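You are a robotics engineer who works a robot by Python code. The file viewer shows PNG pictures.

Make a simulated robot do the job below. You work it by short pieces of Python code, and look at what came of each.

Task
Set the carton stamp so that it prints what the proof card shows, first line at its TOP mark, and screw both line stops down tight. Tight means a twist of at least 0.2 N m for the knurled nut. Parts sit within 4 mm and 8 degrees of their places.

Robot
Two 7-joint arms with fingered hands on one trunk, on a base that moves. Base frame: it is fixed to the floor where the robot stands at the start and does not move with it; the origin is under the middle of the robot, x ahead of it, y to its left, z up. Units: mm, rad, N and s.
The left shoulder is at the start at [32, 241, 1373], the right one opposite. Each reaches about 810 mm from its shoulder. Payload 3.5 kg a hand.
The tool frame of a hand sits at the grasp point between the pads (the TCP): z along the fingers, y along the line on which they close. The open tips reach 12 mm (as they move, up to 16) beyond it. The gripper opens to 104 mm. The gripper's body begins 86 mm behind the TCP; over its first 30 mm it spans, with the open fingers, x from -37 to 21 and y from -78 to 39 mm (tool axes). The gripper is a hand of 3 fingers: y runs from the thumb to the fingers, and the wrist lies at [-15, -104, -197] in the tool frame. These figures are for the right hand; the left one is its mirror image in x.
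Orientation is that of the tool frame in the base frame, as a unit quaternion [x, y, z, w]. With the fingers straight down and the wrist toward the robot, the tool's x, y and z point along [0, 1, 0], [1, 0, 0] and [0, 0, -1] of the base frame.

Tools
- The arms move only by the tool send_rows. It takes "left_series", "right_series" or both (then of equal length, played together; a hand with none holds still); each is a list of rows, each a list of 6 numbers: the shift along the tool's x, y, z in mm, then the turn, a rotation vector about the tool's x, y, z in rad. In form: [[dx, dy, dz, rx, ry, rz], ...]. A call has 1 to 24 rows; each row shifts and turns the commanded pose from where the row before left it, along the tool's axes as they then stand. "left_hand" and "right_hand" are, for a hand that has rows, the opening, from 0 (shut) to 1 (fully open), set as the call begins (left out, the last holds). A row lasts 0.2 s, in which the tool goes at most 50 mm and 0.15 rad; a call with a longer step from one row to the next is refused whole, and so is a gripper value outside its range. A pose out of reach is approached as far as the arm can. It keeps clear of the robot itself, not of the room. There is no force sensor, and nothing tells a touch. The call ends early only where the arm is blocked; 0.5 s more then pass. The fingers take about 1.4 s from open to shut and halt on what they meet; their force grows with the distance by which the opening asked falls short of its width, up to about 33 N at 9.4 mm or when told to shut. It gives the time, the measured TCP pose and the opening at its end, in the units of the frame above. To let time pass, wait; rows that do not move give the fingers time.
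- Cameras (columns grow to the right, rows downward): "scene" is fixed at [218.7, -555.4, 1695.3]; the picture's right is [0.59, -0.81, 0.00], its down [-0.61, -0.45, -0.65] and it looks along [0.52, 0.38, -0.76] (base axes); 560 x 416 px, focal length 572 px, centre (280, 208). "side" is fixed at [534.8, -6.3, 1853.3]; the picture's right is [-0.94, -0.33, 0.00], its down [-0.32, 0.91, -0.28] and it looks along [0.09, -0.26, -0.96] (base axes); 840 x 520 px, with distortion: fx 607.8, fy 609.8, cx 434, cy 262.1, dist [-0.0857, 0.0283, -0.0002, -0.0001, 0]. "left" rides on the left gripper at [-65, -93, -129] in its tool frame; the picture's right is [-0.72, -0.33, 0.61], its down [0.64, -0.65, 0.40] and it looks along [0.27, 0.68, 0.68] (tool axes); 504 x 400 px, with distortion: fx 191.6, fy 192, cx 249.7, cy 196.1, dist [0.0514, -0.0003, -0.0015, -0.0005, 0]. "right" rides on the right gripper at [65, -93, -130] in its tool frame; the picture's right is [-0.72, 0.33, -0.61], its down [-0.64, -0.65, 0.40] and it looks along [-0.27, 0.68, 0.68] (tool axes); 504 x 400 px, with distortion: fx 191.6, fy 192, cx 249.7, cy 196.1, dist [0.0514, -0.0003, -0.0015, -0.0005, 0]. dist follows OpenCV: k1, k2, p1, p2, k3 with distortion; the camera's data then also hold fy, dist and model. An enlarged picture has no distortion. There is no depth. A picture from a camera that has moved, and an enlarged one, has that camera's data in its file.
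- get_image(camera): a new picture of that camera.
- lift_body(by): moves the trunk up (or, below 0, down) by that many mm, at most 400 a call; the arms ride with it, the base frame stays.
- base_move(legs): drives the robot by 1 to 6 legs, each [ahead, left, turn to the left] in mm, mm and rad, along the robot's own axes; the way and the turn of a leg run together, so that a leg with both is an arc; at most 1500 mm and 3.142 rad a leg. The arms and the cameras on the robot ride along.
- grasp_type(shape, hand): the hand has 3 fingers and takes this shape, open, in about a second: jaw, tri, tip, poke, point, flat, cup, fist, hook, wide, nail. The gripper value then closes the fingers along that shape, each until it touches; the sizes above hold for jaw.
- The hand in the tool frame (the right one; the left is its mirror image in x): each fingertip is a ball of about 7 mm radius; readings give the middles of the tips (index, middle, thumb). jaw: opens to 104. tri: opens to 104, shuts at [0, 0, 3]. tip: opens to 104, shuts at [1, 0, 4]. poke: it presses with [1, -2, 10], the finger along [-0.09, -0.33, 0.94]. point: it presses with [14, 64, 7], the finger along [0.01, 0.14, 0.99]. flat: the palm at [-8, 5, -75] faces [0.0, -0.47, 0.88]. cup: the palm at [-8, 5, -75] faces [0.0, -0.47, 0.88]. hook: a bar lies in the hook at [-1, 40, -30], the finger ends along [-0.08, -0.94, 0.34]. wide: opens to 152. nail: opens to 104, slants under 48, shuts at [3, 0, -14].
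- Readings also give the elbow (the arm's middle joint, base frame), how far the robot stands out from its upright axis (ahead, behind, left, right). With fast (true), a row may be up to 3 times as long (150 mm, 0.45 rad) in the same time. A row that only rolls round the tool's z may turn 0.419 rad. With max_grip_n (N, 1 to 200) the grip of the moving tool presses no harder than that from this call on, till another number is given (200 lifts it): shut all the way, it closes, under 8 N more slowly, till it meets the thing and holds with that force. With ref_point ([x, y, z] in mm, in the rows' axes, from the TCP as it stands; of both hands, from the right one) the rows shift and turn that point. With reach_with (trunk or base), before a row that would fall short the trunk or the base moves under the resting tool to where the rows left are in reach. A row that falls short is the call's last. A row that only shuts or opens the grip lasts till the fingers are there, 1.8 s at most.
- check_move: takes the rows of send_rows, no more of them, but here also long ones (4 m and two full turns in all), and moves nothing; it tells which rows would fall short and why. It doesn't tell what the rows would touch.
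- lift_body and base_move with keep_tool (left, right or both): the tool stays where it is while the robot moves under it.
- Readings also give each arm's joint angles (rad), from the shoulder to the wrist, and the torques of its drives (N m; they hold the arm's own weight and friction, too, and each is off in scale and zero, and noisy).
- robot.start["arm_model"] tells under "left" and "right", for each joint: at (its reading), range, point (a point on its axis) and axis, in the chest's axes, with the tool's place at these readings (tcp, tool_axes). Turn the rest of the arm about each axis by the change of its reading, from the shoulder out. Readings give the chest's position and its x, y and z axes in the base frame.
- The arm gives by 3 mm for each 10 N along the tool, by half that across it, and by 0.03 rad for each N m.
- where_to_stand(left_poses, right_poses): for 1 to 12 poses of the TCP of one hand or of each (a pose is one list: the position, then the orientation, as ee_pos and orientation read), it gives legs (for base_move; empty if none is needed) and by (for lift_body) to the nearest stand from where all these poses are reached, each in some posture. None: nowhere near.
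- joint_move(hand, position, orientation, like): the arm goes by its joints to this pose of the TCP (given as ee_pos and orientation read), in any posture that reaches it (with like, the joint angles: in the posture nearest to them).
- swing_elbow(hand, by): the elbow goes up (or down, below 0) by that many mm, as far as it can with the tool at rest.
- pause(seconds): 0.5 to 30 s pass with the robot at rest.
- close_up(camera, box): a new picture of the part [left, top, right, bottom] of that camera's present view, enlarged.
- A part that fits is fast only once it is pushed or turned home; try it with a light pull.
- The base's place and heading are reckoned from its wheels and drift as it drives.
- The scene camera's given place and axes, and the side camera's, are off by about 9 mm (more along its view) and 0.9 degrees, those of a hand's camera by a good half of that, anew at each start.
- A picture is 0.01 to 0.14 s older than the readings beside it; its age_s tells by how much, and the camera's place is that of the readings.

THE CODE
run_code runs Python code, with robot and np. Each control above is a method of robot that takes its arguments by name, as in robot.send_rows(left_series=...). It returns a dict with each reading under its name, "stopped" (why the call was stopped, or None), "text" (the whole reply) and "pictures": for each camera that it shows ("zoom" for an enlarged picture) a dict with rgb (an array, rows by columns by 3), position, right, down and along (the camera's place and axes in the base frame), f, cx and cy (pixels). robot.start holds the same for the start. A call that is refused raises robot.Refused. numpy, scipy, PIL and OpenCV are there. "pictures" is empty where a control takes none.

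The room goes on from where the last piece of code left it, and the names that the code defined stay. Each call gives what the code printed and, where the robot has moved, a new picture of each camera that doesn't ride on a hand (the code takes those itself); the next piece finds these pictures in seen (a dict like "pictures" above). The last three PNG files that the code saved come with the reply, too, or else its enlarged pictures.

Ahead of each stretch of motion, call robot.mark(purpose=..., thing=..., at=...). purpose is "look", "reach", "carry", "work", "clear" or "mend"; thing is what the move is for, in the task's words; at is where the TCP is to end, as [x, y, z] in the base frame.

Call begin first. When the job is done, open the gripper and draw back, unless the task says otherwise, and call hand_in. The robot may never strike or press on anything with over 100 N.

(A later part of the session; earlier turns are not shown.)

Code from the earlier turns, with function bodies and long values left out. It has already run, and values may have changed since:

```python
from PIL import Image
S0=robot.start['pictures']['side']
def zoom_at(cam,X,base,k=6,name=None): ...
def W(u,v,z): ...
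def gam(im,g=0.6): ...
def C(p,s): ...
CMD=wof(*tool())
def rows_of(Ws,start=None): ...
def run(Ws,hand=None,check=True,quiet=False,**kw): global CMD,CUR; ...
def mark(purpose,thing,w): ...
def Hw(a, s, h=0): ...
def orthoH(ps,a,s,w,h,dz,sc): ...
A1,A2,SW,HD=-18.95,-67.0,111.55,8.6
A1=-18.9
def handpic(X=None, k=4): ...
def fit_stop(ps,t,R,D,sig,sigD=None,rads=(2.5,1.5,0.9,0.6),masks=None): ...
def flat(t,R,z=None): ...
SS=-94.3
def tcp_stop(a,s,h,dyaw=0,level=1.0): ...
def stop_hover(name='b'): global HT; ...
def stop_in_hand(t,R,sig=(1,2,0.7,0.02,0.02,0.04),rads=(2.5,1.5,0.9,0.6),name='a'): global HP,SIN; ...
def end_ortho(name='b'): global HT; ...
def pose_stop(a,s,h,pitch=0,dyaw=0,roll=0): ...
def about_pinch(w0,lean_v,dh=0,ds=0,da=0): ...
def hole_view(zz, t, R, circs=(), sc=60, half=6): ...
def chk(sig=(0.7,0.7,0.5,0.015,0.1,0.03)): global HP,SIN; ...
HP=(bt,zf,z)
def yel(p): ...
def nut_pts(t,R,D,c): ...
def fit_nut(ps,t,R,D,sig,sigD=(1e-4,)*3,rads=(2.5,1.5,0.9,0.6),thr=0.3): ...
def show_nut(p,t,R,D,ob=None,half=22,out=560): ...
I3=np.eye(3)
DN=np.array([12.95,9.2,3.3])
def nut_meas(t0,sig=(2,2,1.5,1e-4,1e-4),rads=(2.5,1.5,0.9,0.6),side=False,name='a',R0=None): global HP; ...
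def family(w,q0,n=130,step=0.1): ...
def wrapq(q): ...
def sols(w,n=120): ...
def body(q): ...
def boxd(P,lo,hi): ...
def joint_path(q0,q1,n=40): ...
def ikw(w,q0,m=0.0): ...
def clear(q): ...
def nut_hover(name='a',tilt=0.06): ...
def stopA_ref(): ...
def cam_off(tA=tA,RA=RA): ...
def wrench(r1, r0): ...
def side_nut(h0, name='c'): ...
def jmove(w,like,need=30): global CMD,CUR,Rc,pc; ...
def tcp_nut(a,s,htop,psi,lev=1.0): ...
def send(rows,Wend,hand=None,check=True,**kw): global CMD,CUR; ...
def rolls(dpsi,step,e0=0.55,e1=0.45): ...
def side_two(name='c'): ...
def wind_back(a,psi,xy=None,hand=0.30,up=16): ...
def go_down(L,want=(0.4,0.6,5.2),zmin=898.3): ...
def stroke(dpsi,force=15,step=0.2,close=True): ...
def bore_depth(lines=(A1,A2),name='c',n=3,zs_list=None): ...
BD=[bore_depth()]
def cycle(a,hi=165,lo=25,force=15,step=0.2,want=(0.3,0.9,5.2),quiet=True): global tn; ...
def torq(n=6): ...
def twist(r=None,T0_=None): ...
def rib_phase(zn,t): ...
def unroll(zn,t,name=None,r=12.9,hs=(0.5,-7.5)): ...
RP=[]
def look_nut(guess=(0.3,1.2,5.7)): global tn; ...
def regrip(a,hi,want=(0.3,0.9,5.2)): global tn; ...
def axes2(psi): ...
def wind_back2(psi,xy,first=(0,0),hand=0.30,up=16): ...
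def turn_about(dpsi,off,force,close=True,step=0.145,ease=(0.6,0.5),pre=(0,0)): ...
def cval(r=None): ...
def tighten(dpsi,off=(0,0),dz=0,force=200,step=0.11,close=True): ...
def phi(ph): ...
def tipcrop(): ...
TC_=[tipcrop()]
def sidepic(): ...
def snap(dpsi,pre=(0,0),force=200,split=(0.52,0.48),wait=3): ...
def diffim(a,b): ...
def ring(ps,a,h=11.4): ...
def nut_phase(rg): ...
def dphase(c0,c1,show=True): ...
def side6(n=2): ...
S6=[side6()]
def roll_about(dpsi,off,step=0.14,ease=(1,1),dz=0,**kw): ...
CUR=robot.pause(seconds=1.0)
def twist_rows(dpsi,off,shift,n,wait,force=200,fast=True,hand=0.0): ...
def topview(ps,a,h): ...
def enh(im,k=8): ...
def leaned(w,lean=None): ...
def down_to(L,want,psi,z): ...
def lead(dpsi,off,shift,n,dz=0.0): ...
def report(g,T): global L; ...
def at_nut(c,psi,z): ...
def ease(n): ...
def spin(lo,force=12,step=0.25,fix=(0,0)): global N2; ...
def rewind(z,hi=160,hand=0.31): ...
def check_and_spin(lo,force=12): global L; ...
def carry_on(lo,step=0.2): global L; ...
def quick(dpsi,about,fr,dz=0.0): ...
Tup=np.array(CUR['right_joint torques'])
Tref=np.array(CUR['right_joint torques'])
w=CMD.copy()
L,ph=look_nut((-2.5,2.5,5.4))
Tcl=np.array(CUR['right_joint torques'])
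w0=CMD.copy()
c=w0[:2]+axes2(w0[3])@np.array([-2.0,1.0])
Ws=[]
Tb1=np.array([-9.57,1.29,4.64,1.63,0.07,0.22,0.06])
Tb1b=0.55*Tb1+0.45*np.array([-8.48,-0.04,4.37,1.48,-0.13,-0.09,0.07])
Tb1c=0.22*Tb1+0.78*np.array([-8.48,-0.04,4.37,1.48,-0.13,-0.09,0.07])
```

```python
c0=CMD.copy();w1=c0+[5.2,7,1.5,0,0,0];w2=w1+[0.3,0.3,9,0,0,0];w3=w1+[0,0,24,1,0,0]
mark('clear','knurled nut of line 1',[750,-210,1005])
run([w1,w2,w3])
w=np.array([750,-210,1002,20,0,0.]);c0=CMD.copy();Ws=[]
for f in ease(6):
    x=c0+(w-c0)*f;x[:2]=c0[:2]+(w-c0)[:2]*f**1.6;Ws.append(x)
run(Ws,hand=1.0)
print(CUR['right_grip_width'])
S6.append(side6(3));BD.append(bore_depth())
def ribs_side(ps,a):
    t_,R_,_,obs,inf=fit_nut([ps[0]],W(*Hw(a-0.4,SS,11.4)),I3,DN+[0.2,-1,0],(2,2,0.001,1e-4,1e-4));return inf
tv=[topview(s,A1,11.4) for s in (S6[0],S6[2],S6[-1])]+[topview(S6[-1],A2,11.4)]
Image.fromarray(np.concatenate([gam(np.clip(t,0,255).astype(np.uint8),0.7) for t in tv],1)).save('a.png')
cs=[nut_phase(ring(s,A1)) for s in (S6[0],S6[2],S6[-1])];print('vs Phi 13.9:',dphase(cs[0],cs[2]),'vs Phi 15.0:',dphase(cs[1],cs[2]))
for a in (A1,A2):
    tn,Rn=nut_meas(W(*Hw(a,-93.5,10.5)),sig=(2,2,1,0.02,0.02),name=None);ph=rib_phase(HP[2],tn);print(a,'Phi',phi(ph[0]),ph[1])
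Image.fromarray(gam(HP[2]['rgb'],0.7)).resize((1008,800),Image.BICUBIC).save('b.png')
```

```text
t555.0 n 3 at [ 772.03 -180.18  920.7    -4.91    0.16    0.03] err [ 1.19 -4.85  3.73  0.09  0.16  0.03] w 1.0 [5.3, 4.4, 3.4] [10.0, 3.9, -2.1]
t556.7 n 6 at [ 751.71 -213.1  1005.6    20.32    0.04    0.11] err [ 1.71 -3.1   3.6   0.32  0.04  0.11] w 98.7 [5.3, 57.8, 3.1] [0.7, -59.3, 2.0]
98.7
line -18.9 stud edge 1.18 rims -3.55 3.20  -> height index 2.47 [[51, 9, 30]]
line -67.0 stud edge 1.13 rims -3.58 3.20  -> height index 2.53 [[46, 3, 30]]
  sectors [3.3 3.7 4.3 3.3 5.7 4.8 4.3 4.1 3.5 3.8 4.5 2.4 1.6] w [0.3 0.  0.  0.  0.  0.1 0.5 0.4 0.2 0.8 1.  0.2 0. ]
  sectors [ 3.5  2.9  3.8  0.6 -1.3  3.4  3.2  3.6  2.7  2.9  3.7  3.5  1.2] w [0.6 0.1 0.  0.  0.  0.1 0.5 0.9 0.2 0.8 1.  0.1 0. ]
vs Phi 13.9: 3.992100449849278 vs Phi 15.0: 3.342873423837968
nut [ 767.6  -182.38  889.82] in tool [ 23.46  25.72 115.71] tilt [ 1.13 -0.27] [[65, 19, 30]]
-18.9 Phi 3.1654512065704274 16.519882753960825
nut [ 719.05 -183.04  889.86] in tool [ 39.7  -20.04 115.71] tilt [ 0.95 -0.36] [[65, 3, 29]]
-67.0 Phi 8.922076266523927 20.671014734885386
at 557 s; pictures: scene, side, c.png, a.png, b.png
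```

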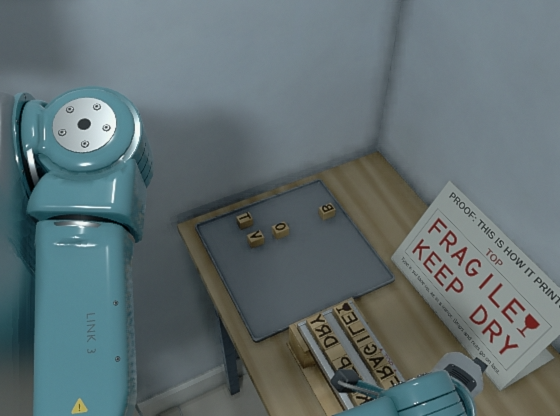

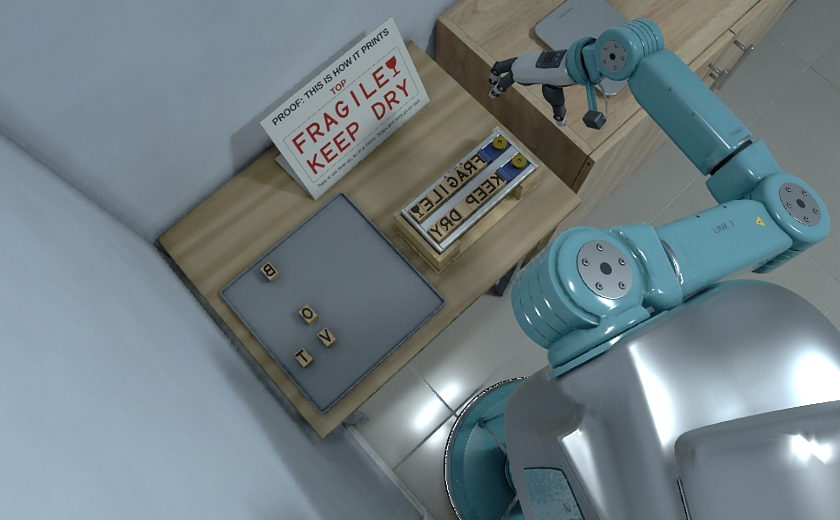

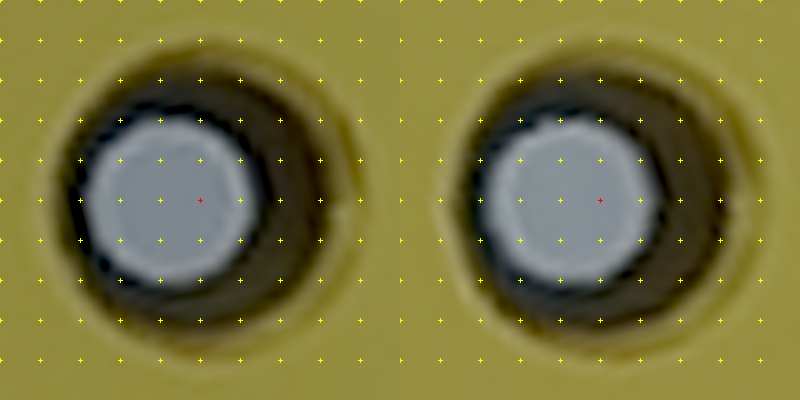

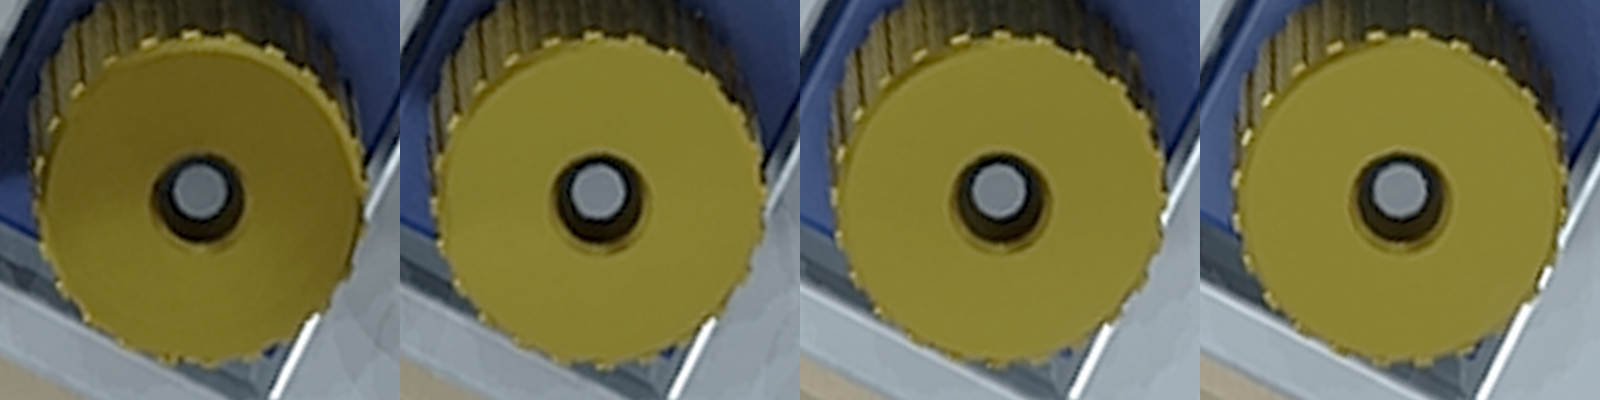

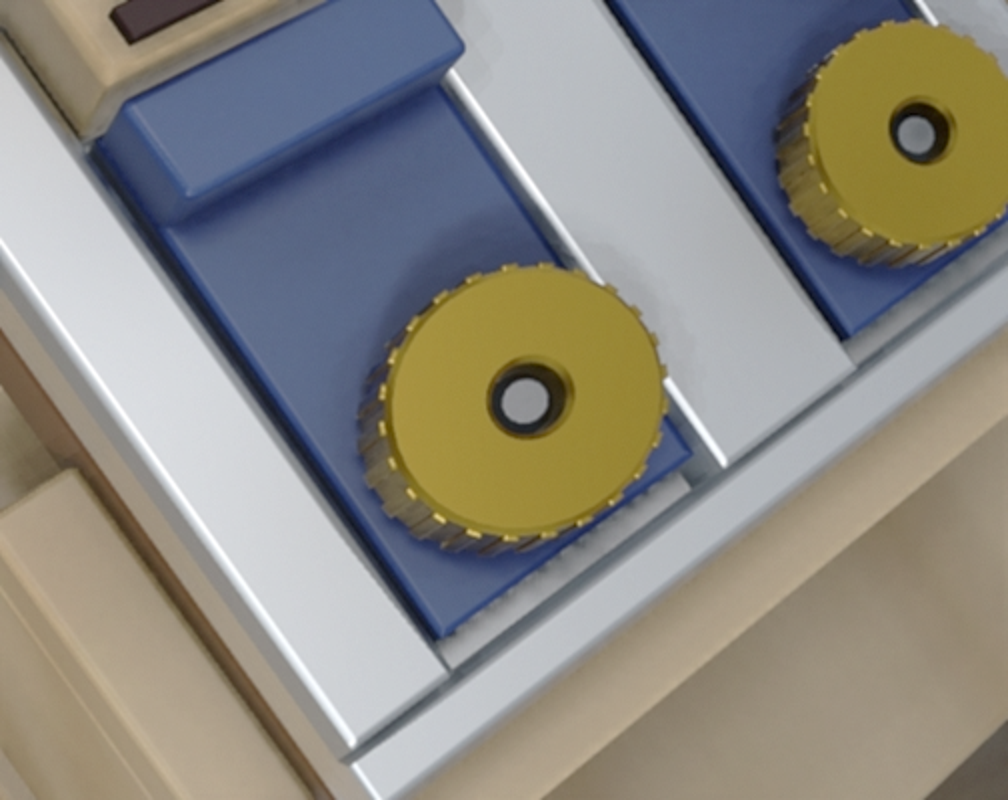

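```python
base=C(S0,'side');ps=[C(zoom_at('side',W(*Hw(-43,s,0)),base,5.5),'side') for s in (-70,0,70)]
im=gam(orthoH(ps,-43,0,260,125,16,5),0.85)
Image.fromarray(im).save('a.png');Image.fromarray(np.ascontiguousarray(np.concatenate([im[:,::-1]],0))).save('b.png')
z=robot.close_up(camera='side',box=[200,10,620,440]);Image.fromarray(z['pictures']['zoom']['rgb']).save('c.png')
print(CUR['text'])
```

```text
clock: 556.7
left_ee_pos: [-4.5, 97.3, 540.8]
left_orientation: [0.194, 0.865, -0.407, -0.221]
left_grip_width: 103.8
left_shape: jaw
left_fingertips: [[-5.8, 57.8, 3.0], [11.0, 59.2, 3.4], [0.0, -58.9, 2.2]]
left_joint angles: [-0.168, 0.079, -0.15, 0.421, -0.11, -0.548, 0.49]
left_joint torques: [-0.69, 0.26, 0.28, 0.29, -0.09, -0.1, 0.02]
left_elbow: [63.0, 141.9, 1017.1]
right_ee_pos: [566.5, -538.1, 1005.6]
right_orientation: [0.751, 0.66, -0.001, 0.0]
right_grip_width: 98.7
right_shape: jaw
right_fingertips: [[5.3, 57.8, 3.1], [-11.0, 58.7, 4.4], [0.7, -59.3, 2.0]]
right_joint angles: [-1.164, -0.171, 1.513, 1.897, 1.525, -1.002, -0.552]
right_joint torques: [-9.94, 1.29, 5.88, 1.75, 0.35, 0.42, 0.11]
right_elbow: [244.6, -361.1, 1214.1]
right joints allow a turn about the tool's z of: [1.92, -1.92]
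trunk travel left (down, up): [-413.0, 341.0]
robot x, y, heading: [251.3, -38.5, 0.815]
stands out: [240.0, 309.0, 321.0, 646.0]
chest position: [265.2, -22.8, 1318.5]
chest axes: [[0.6816, 0.7297, -0.0553], [-0.7308, 0.6826, 0.0], [0.0378, 0.0404, 0.9985]]
at 557 s; pictures: a.png, b.png, c.png
```

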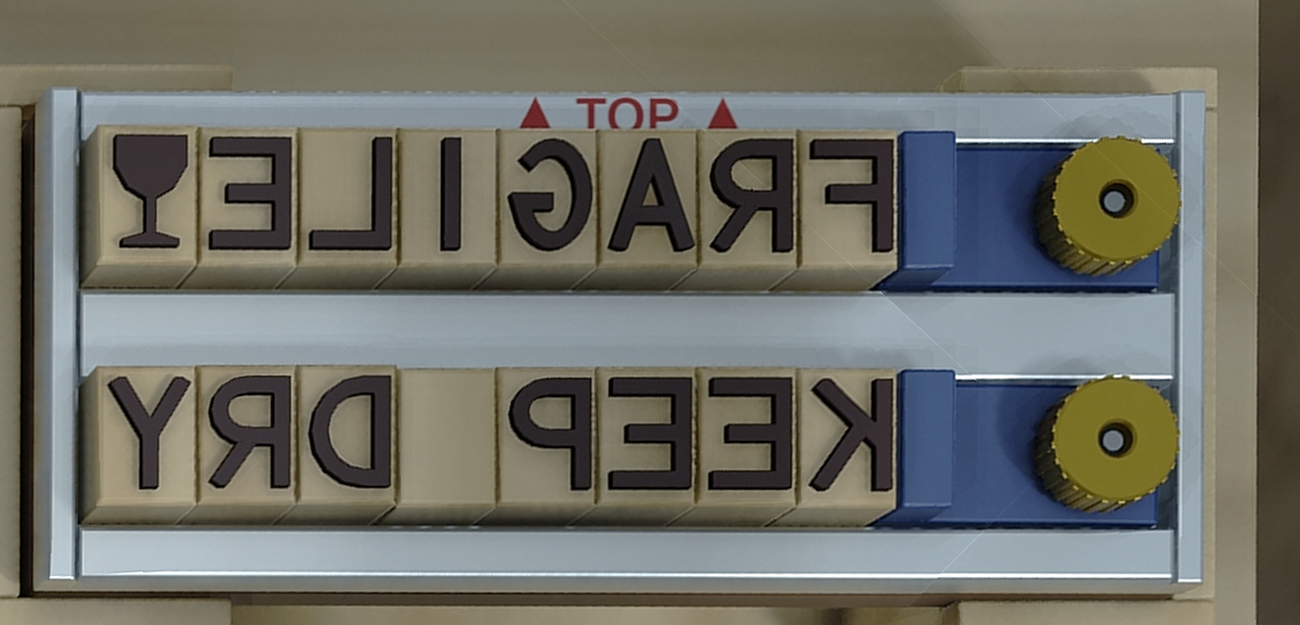

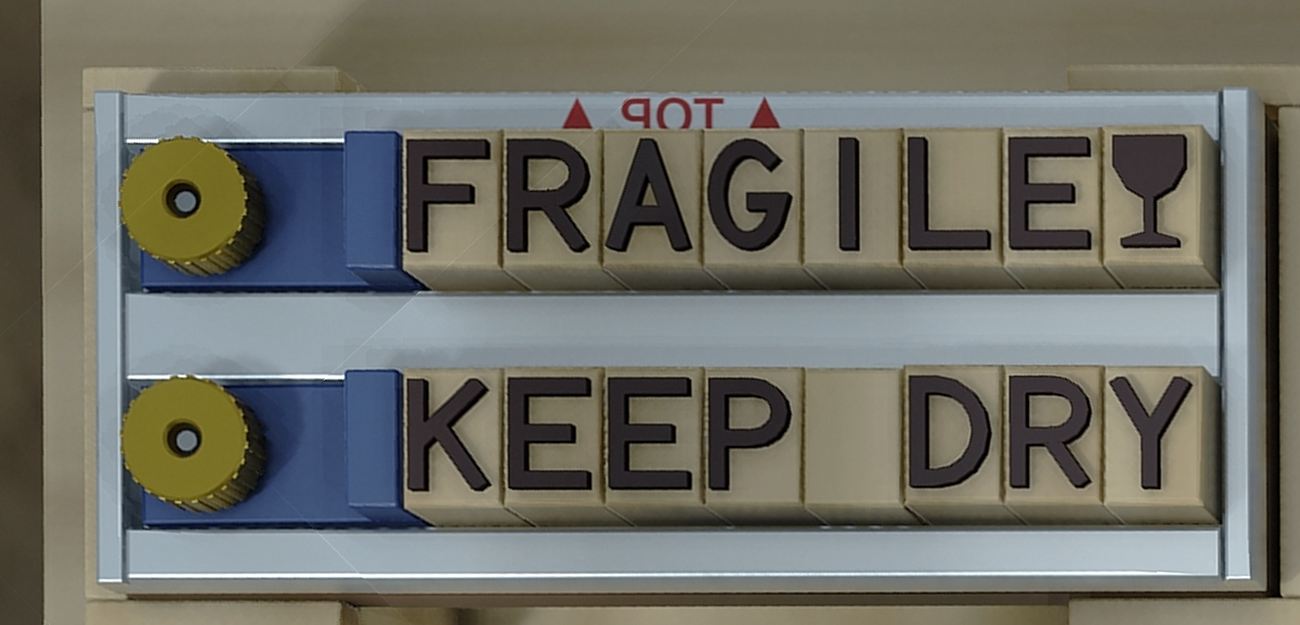

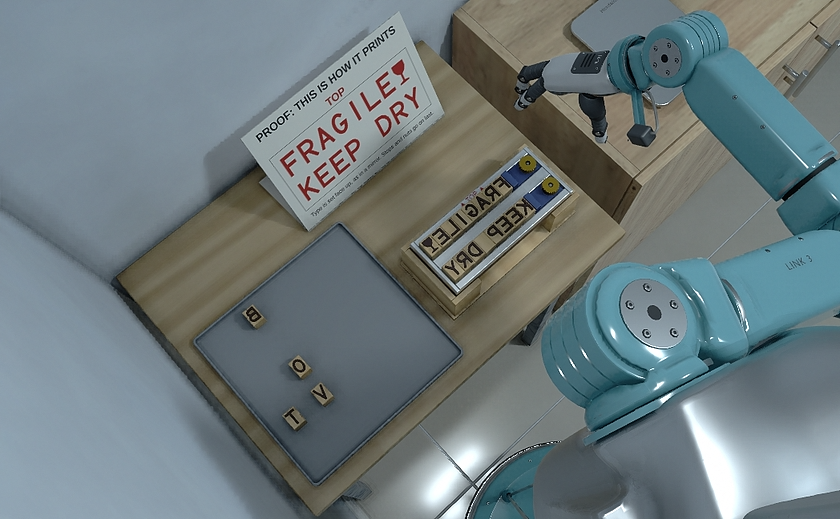

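Request:
hand_in()

```text
Handed in.
```

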